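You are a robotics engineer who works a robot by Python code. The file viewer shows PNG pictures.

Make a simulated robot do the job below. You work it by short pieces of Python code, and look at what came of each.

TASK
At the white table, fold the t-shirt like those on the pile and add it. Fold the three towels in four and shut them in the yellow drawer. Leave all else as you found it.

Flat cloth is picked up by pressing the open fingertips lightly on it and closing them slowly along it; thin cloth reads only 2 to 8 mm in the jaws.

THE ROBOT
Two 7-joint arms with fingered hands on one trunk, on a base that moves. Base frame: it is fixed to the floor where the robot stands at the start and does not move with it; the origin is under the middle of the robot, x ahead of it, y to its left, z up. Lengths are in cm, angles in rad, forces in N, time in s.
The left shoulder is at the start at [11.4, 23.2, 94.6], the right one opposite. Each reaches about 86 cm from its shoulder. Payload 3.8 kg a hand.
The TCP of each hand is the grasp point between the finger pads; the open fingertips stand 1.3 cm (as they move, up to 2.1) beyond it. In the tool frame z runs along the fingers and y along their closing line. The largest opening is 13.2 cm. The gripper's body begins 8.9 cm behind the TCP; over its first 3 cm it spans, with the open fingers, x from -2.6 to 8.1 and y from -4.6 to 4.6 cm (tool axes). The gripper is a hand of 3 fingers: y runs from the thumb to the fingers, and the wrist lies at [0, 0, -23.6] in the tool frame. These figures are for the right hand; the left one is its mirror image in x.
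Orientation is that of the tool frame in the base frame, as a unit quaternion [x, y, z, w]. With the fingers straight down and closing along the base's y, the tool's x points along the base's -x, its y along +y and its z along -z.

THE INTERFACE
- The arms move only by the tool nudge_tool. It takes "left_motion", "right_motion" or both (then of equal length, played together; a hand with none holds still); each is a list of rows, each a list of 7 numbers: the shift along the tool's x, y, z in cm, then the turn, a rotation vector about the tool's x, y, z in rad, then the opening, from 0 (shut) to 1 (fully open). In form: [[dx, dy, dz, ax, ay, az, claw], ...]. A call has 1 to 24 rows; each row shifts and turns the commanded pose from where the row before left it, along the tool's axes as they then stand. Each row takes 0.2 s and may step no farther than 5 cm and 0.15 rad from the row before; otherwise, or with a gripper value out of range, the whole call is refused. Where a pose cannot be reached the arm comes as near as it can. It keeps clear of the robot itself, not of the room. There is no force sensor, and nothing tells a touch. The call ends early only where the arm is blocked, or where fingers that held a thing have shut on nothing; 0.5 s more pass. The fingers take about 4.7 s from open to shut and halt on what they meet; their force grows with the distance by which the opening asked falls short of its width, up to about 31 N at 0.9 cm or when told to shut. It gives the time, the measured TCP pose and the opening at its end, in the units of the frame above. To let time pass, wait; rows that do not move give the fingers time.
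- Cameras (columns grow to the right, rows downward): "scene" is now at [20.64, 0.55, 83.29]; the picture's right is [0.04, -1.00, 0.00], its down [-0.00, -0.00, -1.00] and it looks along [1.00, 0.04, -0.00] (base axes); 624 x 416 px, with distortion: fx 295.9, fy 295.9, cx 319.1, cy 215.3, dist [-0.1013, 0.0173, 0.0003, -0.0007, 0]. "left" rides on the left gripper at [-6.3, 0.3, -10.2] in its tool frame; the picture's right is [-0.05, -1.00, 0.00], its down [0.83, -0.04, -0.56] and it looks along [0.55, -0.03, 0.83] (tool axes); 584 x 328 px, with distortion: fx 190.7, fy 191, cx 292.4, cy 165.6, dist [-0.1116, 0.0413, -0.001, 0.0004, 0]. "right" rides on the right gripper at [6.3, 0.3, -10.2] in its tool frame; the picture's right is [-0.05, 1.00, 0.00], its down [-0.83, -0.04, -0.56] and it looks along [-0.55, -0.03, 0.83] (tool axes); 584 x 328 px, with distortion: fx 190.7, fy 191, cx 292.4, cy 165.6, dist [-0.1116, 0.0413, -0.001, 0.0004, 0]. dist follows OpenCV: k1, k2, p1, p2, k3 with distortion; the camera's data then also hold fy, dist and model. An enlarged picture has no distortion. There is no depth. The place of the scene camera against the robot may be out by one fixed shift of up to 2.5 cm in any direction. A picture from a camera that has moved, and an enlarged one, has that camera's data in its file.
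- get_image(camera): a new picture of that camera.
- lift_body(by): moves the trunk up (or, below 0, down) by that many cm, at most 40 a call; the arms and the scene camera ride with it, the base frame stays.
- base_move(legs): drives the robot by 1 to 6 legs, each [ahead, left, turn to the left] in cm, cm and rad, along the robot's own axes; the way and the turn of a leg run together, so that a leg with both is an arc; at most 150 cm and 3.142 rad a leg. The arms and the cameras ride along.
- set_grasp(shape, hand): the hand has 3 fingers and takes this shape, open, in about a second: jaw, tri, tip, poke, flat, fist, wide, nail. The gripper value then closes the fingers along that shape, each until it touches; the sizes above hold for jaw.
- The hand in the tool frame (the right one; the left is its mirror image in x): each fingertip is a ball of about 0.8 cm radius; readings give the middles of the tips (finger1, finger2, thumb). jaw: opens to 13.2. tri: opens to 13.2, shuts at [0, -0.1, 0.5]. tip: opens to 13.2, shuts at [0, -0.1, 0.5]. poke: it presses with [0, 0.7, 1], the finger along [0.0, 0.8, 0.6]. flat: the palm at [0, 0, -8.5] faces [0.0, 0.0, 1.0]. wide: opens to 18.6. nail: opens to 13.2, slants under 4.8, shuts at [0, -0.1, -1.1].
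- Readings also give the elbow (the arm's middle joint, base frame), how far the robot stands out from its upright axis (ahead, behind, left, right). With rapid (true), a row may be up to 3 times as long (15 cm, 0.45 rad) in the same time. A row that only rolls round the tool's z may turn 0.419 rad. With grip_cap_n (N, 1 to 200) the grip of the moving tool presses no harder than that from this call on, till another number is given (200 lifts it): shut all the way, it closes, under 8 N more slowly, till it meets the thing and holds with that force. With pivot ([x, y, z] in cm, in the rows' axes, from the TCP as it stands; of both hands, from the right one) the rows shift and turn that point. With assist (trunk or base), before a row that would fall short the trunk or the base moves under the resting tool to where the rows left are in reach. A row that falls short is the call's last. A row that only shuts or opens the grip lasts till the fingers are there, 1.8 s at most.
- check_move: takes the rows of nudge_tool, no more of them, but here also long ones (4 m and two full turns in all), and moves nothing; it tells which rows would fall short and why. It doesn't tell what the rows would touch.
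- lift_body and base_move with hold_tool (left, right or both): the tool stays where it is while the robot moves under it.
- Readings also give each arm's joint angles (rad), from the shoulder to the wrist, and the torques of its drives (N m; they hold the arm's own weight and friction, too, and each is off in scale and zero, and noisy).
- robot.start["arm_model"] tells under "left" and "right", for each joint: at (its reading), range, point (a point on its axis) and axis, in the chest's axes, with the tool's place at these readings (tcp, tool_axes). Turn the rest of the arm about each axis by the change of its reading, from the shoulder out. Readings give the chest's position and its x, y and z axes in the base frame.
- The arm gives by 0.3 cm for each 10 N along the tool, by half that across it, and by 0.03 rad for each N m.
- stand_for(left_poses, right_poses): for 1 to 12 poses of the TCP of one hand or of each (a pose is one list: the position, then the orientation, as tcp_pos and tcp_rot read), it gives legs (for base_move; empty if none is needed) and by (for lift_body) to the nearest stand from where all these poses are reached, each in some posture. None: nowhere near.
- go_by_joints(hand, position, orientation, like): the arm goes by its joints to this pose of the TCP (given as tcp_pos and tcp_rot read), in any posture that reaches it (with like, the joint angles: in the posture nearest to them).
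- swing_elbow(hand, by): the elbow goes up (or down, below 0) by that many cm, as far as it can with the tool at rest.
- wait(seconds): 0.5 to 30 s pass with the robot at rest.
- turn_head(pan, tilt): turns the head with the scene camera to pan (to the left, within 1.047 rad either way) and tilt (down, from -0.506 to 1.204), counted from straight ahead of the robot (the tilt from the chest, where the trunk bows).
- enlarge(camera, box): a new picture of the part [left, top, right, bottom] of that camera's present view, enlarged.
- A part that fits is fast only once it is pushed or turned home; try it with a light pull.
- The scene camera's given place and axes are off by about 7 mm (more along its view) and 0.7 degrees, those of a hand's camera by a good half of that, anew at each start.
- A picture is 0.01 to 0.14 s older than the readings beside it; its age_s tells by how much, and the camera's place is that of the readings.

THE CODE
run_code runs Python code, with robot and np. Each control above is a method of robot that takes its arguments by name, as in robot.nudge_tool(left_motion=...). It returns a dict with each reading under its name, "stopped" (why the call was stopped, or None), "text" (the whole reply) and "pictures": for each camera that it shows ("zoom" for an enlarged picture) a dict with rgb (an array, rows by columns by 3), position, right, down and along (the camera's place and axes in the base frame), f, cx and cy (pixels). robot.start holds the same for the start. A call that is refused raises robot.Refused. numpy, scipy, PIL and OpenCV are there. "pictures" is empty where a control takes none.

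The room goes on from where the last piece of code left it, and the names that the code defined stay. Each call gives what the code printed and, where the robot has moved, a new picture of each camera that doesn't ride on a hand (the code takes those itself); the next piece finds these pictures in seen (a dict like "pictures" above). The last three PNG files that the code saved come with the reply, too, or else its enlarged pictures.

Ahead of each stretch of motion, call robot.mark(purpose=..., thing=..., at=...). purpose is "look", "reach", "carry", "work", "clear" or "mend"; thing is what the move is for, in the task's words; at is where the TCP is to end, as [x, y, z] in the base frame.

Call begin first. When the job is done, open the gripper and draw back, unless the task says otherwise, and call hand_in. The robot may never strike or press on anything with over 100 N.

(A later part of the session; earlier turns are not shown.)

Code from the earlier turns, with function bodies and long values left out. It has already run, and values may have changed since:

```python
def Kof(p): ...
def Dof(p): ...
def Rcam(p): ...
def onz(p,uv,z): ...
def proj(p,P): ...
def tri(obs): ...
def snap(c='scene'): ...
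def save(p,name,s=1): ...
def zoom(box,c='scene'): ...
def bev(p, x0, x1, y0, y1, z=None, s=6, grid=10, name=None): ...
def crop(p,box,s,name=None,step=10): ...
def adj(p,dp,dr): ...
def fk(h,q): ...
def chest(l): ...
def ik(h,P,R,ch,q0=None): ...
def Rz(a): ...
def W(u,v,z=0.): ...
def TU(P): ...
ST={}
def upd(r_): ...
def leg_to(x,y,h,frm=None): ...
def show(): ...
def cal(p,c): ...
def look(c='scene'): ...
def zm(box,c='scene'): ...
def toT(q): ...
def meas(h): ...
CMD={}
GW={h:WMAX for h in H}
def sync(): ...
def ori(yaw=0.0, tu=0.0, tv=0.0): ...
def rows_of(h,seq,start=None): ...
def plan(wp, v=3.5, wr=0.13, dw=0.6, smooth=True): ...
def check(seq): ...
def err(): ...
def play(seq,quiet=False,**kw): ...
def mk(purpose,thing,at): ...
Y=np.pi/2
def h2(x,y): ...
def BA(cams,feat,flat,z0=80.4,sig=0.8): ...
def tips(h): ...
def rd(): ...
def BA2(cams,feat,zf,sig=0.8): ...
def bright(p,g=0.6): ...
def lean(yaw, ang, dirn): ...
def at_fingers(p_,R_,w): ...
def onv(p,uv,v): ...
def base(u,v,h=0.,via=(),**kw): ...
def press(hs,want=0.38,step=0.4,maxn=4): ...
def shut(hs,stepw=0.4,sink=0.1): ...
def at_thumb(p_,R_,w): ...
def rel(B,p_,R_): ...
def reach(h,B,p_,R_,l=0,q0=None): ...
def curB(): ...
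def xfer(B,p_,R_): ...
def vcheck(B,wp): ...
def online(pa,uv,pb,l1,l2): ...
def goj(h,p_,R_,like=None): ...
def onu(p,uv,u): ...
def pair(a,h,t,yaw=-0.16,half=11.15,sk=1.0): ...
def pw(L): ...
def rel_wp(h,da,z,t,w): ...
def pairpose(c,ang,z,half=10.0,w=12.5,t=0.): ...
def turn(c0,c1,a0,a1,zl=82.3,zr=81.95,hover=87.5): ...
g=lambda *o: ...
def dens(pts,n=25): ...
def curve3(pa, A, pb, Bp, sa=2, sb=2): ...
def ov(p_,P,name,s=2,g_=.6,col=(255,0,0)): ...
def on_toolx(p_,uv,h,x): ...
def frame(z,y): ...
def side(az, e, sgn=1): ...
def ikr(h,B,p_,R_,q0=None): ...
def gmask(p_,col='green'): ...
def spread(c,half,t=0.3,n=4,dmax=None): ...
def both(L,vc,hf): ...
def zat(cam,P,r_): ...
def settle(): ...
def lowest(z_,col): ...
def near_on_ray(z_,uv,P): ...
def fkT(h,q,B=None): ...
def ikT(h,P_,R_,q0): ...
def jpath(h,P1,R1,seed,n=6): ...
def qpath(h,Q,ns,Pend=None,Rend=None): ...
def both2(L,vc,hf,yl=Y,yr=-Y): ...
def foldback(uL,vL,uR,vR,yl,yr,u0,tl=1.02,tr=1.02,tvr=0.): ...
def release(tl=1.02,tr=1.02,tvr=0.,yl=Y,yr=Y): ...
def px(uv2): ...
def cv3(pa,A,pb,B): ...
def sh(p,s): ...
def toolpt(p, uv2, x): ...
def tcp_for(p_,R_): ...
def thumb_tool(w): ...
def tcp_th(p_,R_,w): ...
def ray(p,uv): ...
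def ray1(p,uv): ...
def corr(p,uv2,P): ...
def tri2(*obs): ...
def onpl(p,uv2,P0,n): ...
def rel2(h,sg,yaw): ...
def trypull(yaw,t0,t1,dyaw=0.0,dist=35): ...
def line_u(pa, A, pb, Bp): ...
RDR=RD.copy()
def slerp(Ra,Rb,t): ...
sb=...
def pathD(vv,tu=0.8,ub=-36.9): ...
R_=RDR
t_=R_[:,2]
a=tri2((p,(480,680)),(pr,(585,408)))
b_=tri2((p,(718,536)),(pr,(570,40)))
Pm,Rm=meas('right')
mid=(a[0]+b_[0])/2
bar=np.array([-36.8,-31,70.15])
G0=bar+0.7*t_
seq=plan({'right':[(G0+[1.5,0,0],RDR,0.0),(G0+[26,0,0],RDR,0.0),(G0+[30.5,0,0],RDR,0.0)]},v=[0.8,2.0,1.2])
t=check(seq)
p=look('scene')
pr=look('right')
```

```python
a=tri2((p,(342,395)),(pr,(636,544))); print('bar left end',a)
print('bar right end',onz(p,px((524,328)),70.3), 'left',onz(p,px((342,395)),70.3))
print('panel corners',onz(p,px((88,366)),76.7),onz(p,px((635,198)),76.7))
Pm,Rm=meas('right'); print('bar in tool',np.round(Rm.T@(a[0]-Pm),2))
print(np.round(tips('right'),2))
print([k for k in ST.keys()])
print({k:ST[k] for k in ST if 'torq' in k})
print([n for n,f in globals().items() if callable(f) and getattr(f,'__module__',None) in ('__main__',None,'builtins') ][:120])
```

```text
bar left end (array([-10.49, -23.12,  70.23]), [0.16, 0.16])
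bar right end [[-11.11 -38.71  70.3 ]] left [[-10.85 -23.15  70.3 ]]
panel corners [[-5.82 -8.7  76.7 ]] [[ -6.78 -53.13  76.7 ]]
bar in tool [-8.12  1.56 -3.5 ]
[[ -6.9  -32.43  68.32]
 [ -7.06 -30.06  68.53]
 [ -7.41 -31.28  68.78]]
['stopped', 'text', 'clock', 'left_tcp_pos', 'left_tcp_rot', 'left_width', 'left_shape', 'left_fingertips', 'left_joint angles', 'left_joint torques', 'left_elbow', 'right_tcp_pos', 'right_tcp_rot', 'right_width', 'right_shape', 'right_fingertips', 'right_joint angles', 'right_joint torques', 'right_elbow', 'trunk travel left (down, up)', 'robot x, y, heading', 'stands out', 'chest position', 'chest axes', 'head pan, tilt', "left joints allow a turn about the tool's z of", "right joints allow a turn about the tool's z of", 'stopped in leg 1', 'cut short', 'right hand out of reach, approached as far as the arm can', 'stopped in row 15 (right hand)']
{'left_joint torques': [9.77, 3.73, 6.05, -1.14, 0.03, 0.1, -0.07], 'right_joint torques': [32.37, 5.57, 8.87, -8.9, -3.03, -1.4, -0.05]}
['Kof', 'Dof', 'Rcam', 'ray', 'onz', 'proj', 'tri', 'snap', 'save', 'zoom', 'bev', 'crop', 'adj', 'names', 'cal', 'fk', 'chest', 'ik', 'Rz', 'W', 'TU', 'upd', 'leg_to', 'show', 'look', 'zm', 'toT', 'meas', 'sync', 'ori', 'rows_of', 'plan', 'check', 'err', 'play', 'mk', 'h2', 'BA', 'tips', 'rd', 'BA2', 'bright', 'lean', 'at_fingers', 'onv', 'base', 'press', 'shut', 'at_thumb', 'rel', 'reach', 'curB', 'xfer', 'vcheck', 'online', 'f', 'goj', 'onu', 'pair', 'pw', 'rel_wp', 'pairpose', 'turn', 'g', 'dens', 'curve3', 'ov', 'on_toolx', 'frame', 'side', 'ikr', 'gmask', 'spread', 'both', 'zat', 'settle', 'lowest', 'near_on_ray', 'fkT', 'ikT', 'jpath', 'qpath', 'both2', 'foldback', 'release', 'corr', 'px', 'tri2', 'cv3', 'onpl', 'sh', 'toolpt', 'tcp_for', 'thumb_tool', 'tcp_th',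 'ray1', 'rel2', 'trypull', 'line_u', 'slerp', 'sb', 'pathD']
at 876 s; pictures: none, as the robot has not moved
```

```python
Pm,Rm=meas('right')
def tool_hit(pic,q,x0):
    o=np.array(pic['position']); d=np.array(ray(pic,px(q))).reshape(-1,3)[-1]
    o_=Rm.T@(o-Pm); d_=Rm.T@d; s_=(x0-o_[0])/d_[0]; return o_+s_*d_
for nm,q,x0 in [('thumb PIP',(430,381),1.15),('thumb DIP',(548,328),1.0),('f PIP',(755,335),2.3)]:
    try:
        k=tool_hit(pr,q,x0); print(nm,np.round(k,2),'T',np.round(Pm+Rm@k,2))
        if nm=='thumb PIP': KT=k
    except Exception as e: print(e)
for tu in (0.8,0.9,1.0):
    P_=np.array([0.25,-31,68.2]); k=P_+ori(Y,tu)@KT; print(tu,np.round(k,2),'to slab corner',round(float(np.hypot(k[0],k[2]-77.3)),2),'bar in tool',np.round(ori(Y,tu).T@(np.array([-3.35,-31,70.25])-P_),2))
print(CMD['right'][0])
```

```text
thumb PIP [ 1.15 -3.36 -4.5 ] T [ -7.78 -32.4   74.44]
thumb DIP [ 1.   -0.99 -2.4 ] T [ -7.94 -32.25  71.27]
f PIP [ 2.3   3.15 -4.92] T [-12.65 -33.54  70.09]
0.8 [ -0.64 -32.15  73.74] to slab corner 3.61 bar in tool [ 0.    1.04 -4.01]
0.9 [ -1.19 -32.15  73.63] to slab corner 3.86 bar in tool [ 0.    0.63 -4.09]
1.0 [ -1.72 -32.15  73.46] to slab corner 4.21 bar in tool [ 0.    0.22 -4.14]
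[ -5.8  -31.    69.66]
at 876 s; pictures: none, as the robot has not moved
```

```python
R9=ori(Y,0.88)
mk('work','yellow drawer',(0.25,-31,68.3))
seq=plan({'right':[((-4.8,-31,68.8),ori(Y,0.84),0.0),((-0.4,-31,68.4),R9,0.0)]},v=1.0,wr=0.05)
t=check(seq)
if 'every row' in t:
    play(seq)
p=look('scene'); save(p,'s.png',2); pr=look('right'); sb(pr,'r.png',0.8); show(); print(ST['right_joint torques'])
z1=zat('scene',(0,-11,74),40); save(z1,'z1.png',2)
```

```text
check: every row is in reach
right fingertips at the last pose, as now bent (base frame): [[63.9, -1.6, 67.9], [63.8, 0.8, 68.0], [63.5, -0.4, 68.3]]
rows 6 {'left': ([-0.25, 0.01, 0.04], 0.002, 6.54), 'right': ([-0.97, 0.1, -0.13], 0.014, 0.0)}
left T [-30.97  19.99  98.  ] rot [1.0, -0.031, -0.001, 0.0] w 6.54 q [1.653, 1.653, -1.606, 2.004, 1.77, -1.326, -0.922]
right T [ -1.37 -30.9   68.27] rot [-0.619, 0.663, -0.308, 0.287] w 0.0 q [1.304, 0.257, -2.136, 0.693, 0.407, -0.471, -1.061]
base [-3.64, 17.01, -0.06] [-68.91 -17.65   0.  ] trunk [-48.1, 0.1] clock 877.5
[24.09, 6.21, 3.12, -7.97, -1.27, -0.84, -0.16]
at 877 s; pictures: scene, s.png, r.png, z1.png
```

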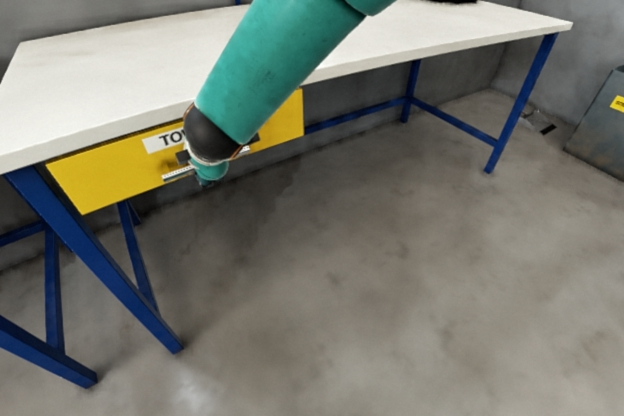

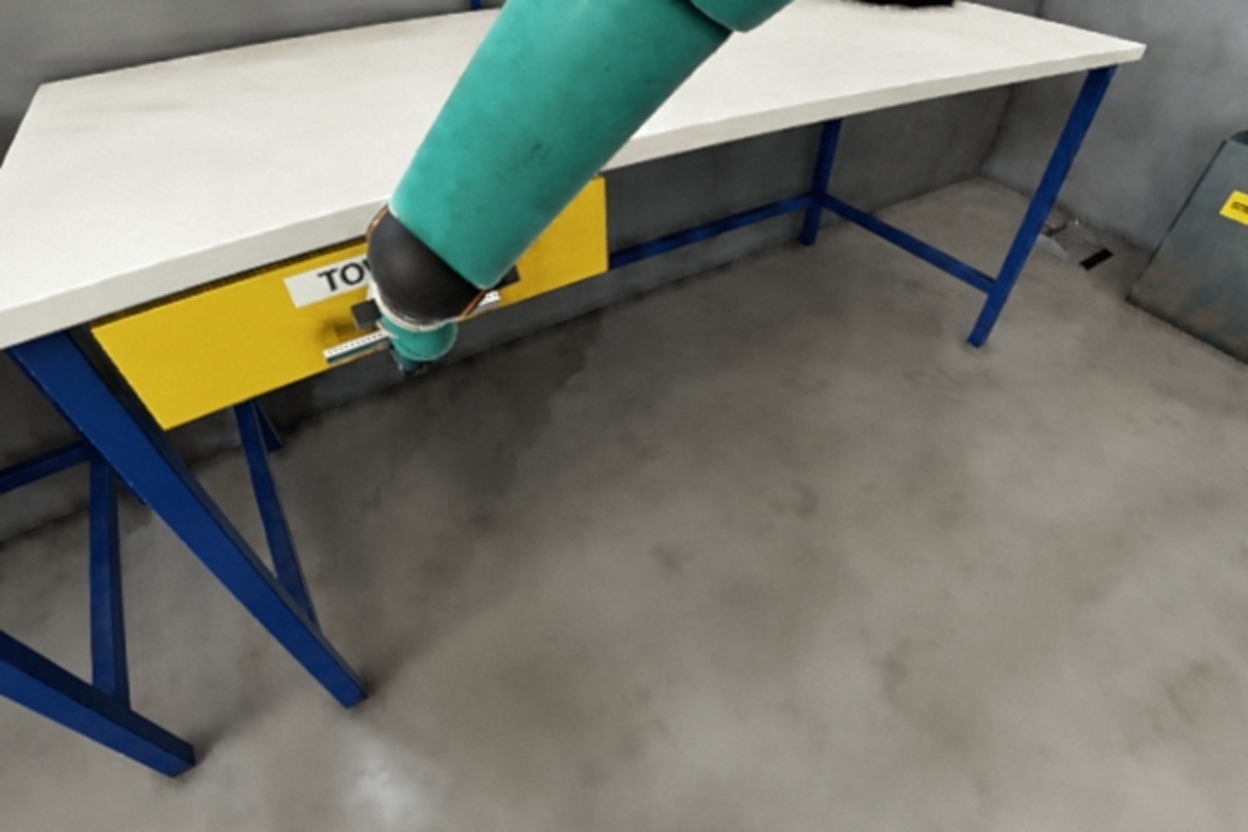

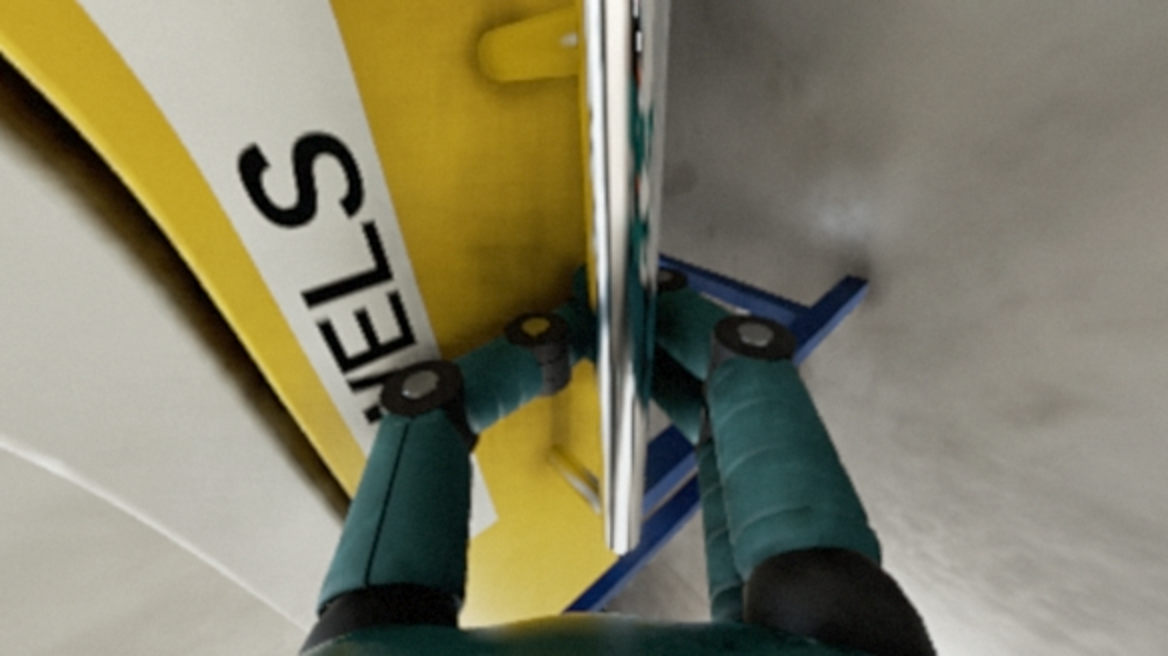

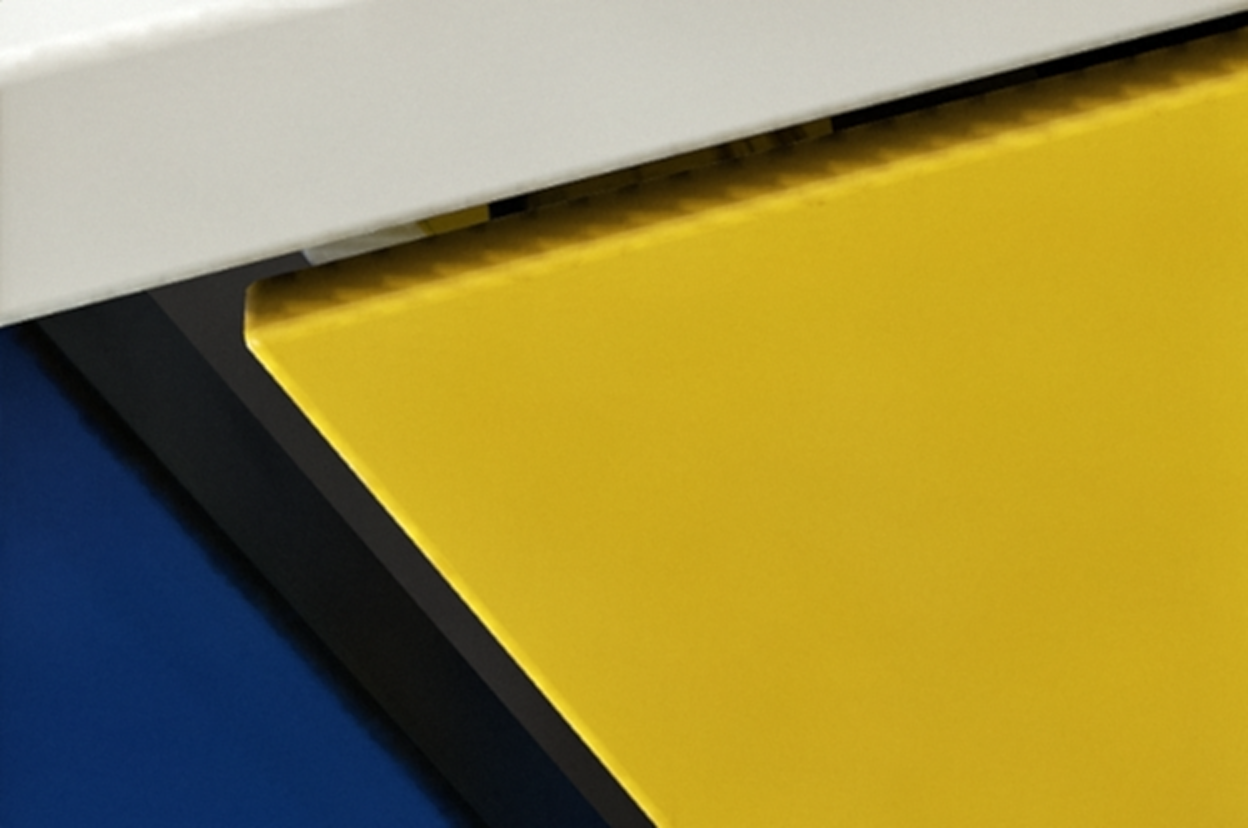

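```python
def step_to(P_,R_,w=0.0):
    seq=plan({'right':[(P_,R_,w)]},v=0.8,wr=0.05)
    r_=upd(robot.nudge_tool(right_motion=rows_of('right',seq['right'])))
    CMD['right']=(np.array(P_,float),R_); GW['right']=w
    return r_
prev=meas('right')[0][0]
for uu in (1.0,1.5,2.0):
    r_=step_to((uu,-31,68.4),R9); m=meas('right')[0]
    print(uu,np.round(m,2),'adv',round(m[0]-prev,2),'lag',round(uu-m[0],2),r_.get('stopped'),ST['right_joint torques'])
    adv=m[0]-prev; prev=m[0]
    if r_.get('stopped') or uu-m[0]>1.3: break
p=look('scene'); save(p,'s.png',2)
z1=zat('scene',(0,-11,74),40); save(z1,'z1.png',2)
print('panel corners? bar',onz(p,px((322,350)),70.3))
```

```text
1.0 [  0.15 -30.91  68.19] adv 1.52 lag 0.85 None [25.83, 5.71, 2.68, -7.67, -1.25, -0.22, -0.09]
1.5 [  0.19 -30.89  68.03] adv 0.04 lag 1.31 None [31.66, 6.72, 2.17, -11.26, -1.72, 0.57, -0.15]
panel corners? bar [[ -4.01 -23.19  70.3 ]]
at 879 s; pictures: scene, s.png, z1.png
```

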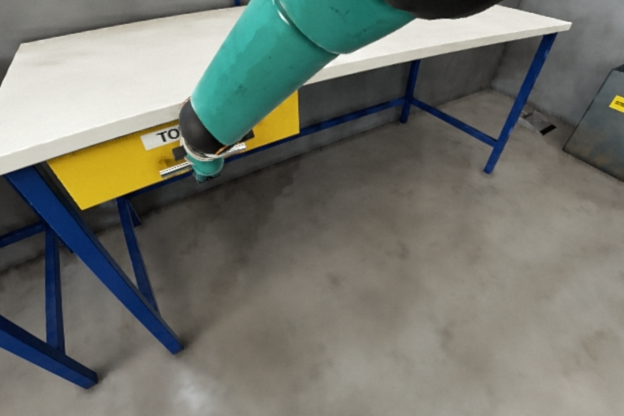

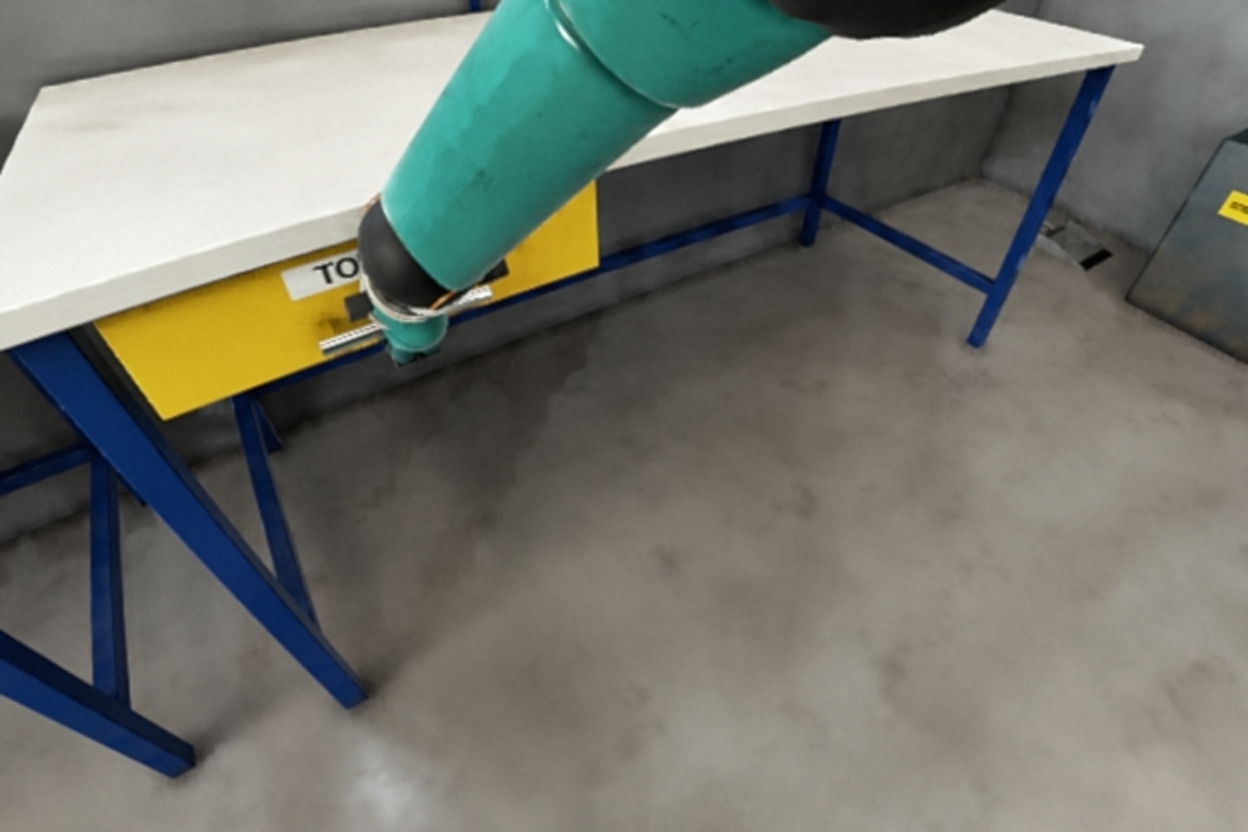

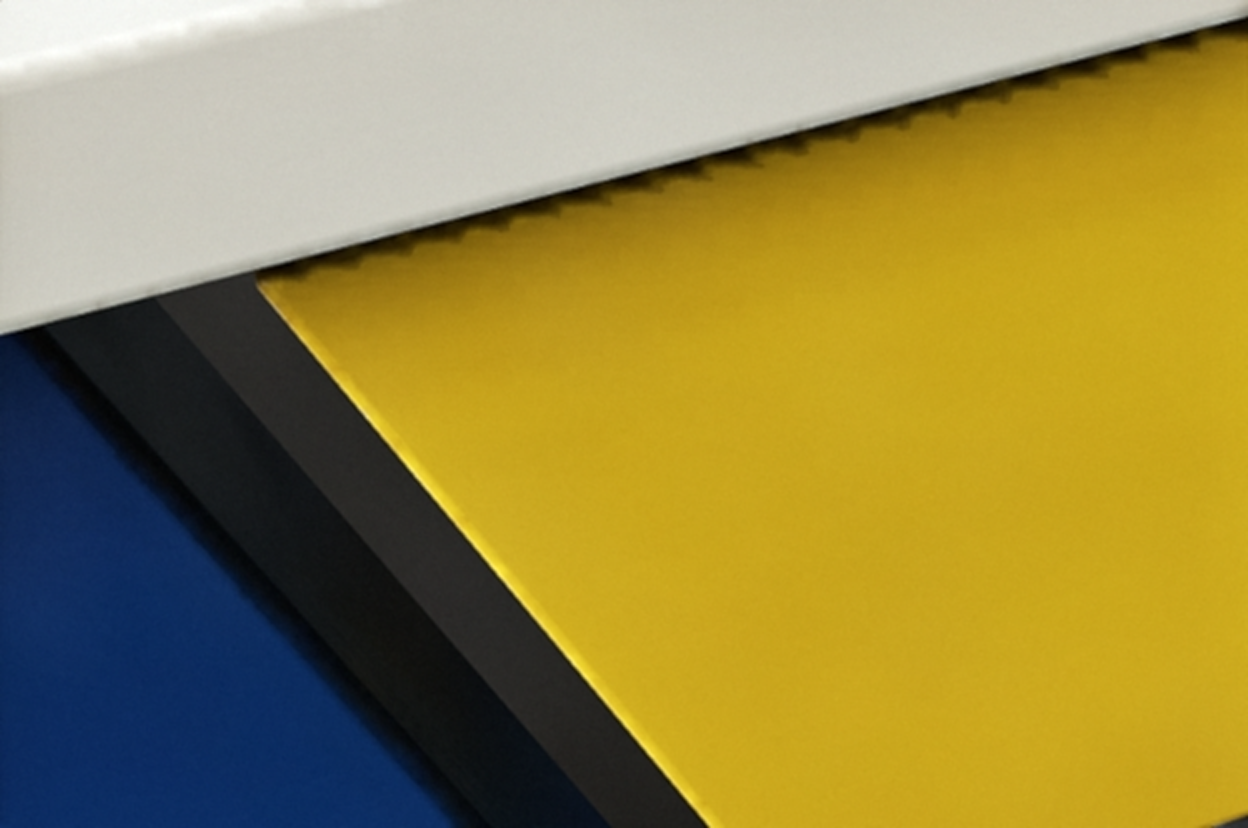

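```python
barS=np.array([-3.4,-31,70.25]); t9=R9[:,2]
wp={'right':[(np.array([-0.3,-31,68.1]),R9,0.6),(barS+3.2*t9+[0,0,0.1],R9,2.0),(barS+2.3*t9,R9,3.6),(barS+1.0*t9,R9,4.2),(barS-4.5*t9,R9,4.6),((-22,-36,84),ori(Y,0.7),6.5)]}
seq=plan(wp,v=[1.0,1.0,1.0,1.0,1.8,3.2],wr=0.1,dw=0.5)
t=check(seq)
if 'every row' in t:
    mk('clear','yellow drawer',(-22,-36,84)); play(seq)
p=look('scene'); save(p,'s.png',2); pr=look('right'); sb(pr,'r.png',0.8); show()
z1=zat('scene',(0,-11,74),40); save(z1,'z1.png',2)
```

```text
check: every row is in reach
right fingertips at the last pose, as now bent (base frame): [[41.8, -5.3, 83.5], [41.9, -2.9, 83.3], [41.9, -4.1, 84.0]]
rows 19 {'left': ([-0.11, 0.0, 0.01], 0.0, 6.54), 'right': ([-0.15, -0.08, 0.01], 0.003, 6.42)}
left T [-30.83  19.98  97.97] rot [1.0, -0.031, -0.002, 0.0] w 6.54 q [1.655, 1.656, -1.604, 2.005, 1.77, -1.326, -0.922]
right T [-22.15 -36.08  84.01] rot [-0.645, 0.683, -0.249, 0.235] w 6.42 q [1.737, 0.92, -2.18, 2.157, 0.384, -1.042, -0.939]
base [-3.74, 17.01, -0.056] [-69.01 -17.66   0.  ] trunk [-48.1, 0.1] clock 883.1
at 883 s; pictures: scene, s.png, r.png, z1.png
```

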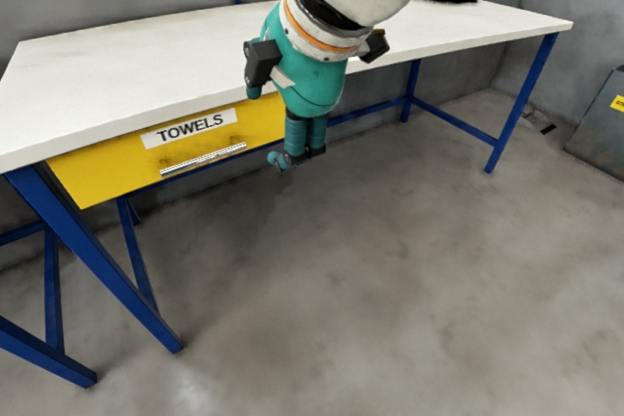

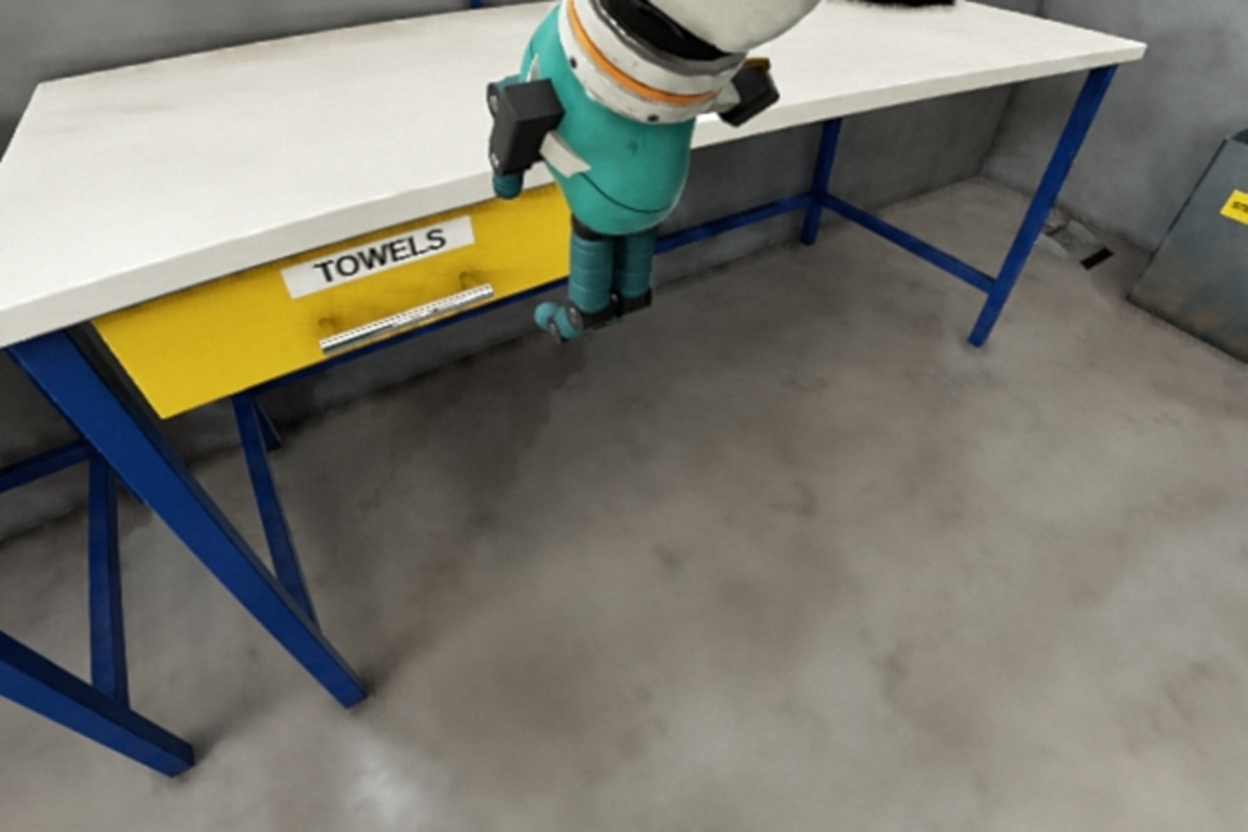

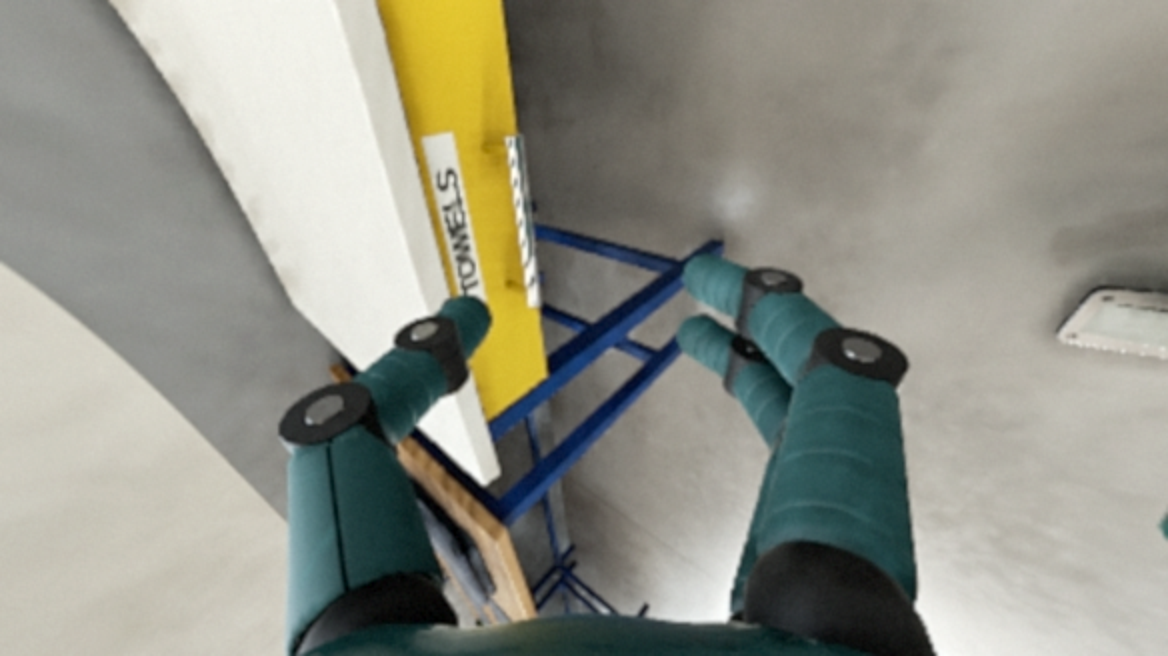

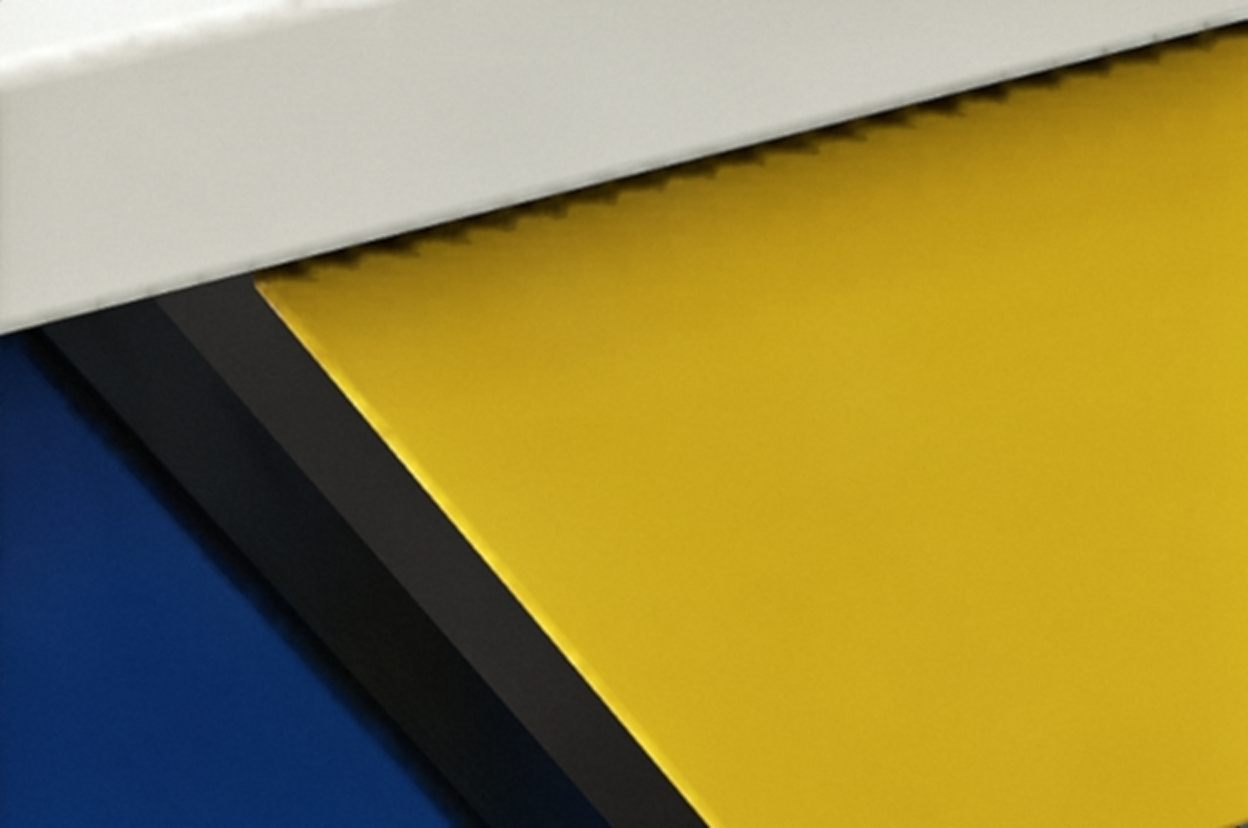

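```python
print('bar ends',tri2((p,(321,349)),(pr,(534,306))),tri2((p,(492,291)),(pr,(513,137))))
robot.mark(purpose='look',thing='t-shirt on the pile',at=[float(x) for x in ST['right_tcp_pos']])
upd(robot.turn_head(pan=-0.85,tilt=0.4))
p=look('scene'); save(p,'s.png',2)
```

```text
bar ends (array([ -2.72, -23.04,  69.76]), [0.25, 0.25]) (array([ -3.03, -39.04,  69.8 ]), [0.26, 0.26])
at 884 s; pictures: scene, s.png
```

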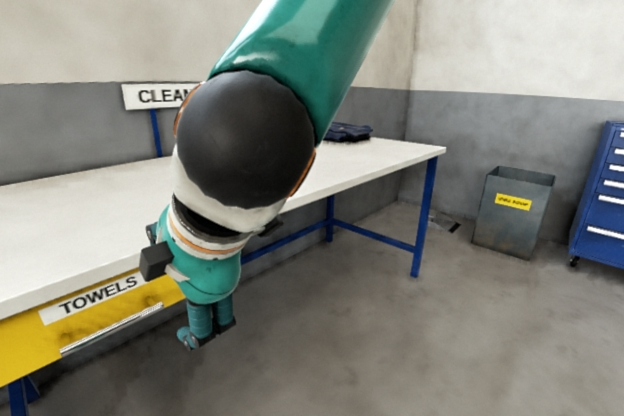

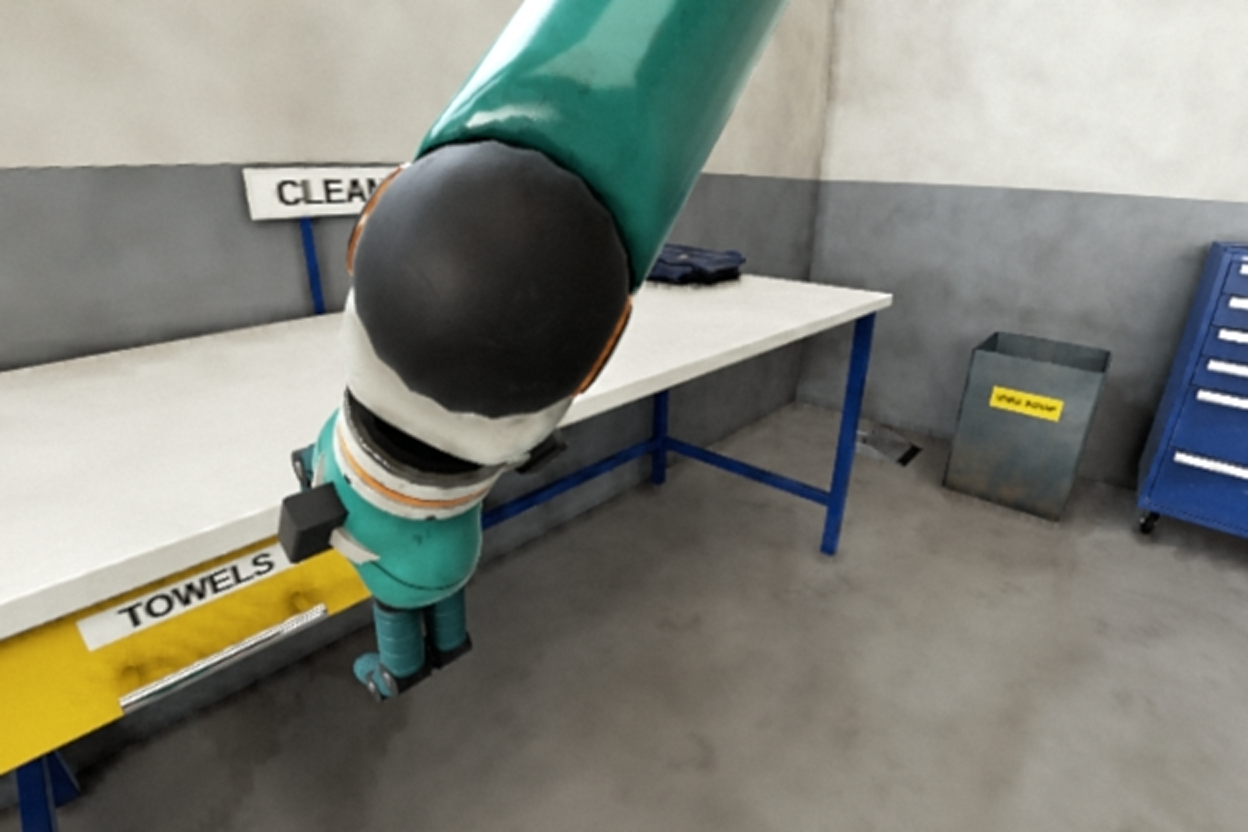

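```python
r_=robot.enlarge(camera='scene',box=[295,100,400,170]); save(r_['pictures']['zoom'],'z1.png',2)
```

```text
at 884 s; pictures: z1.png
```

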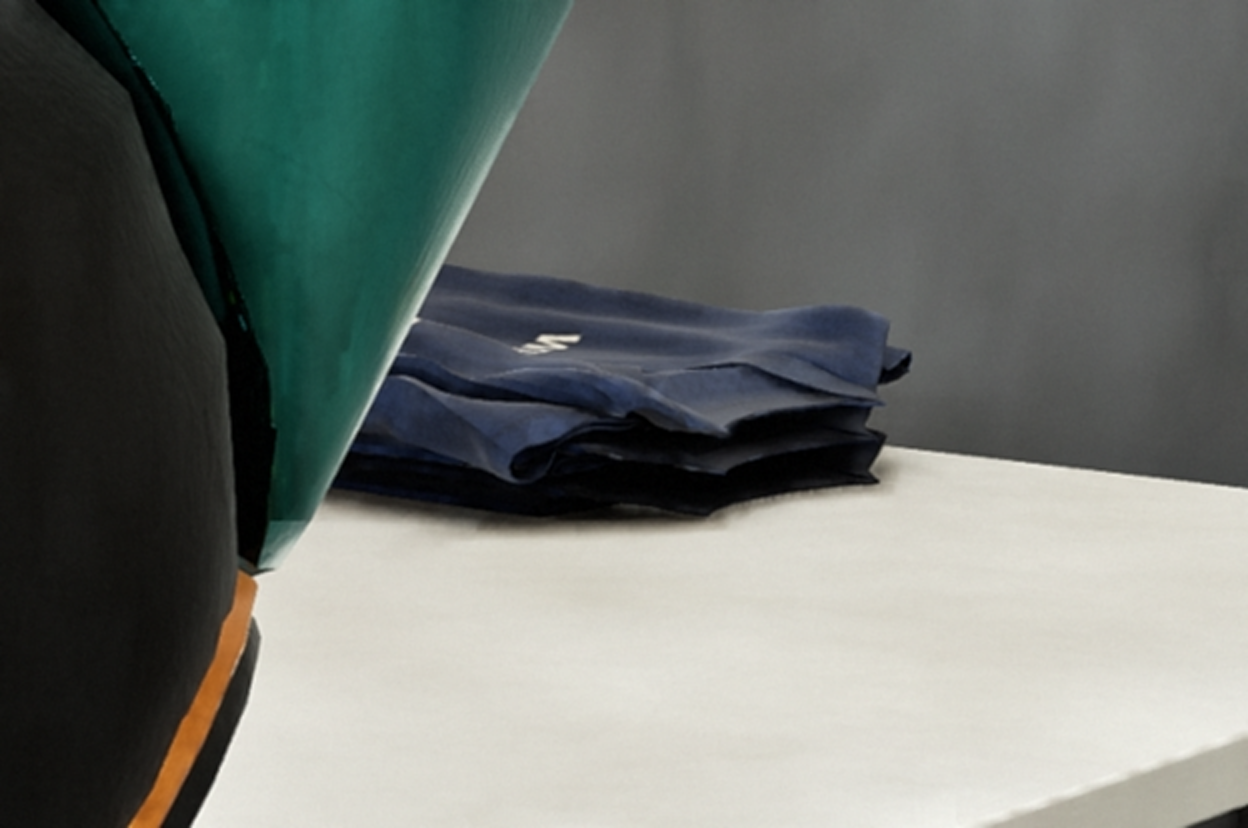

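Request:
hand_in()

```text
Handed in.
```

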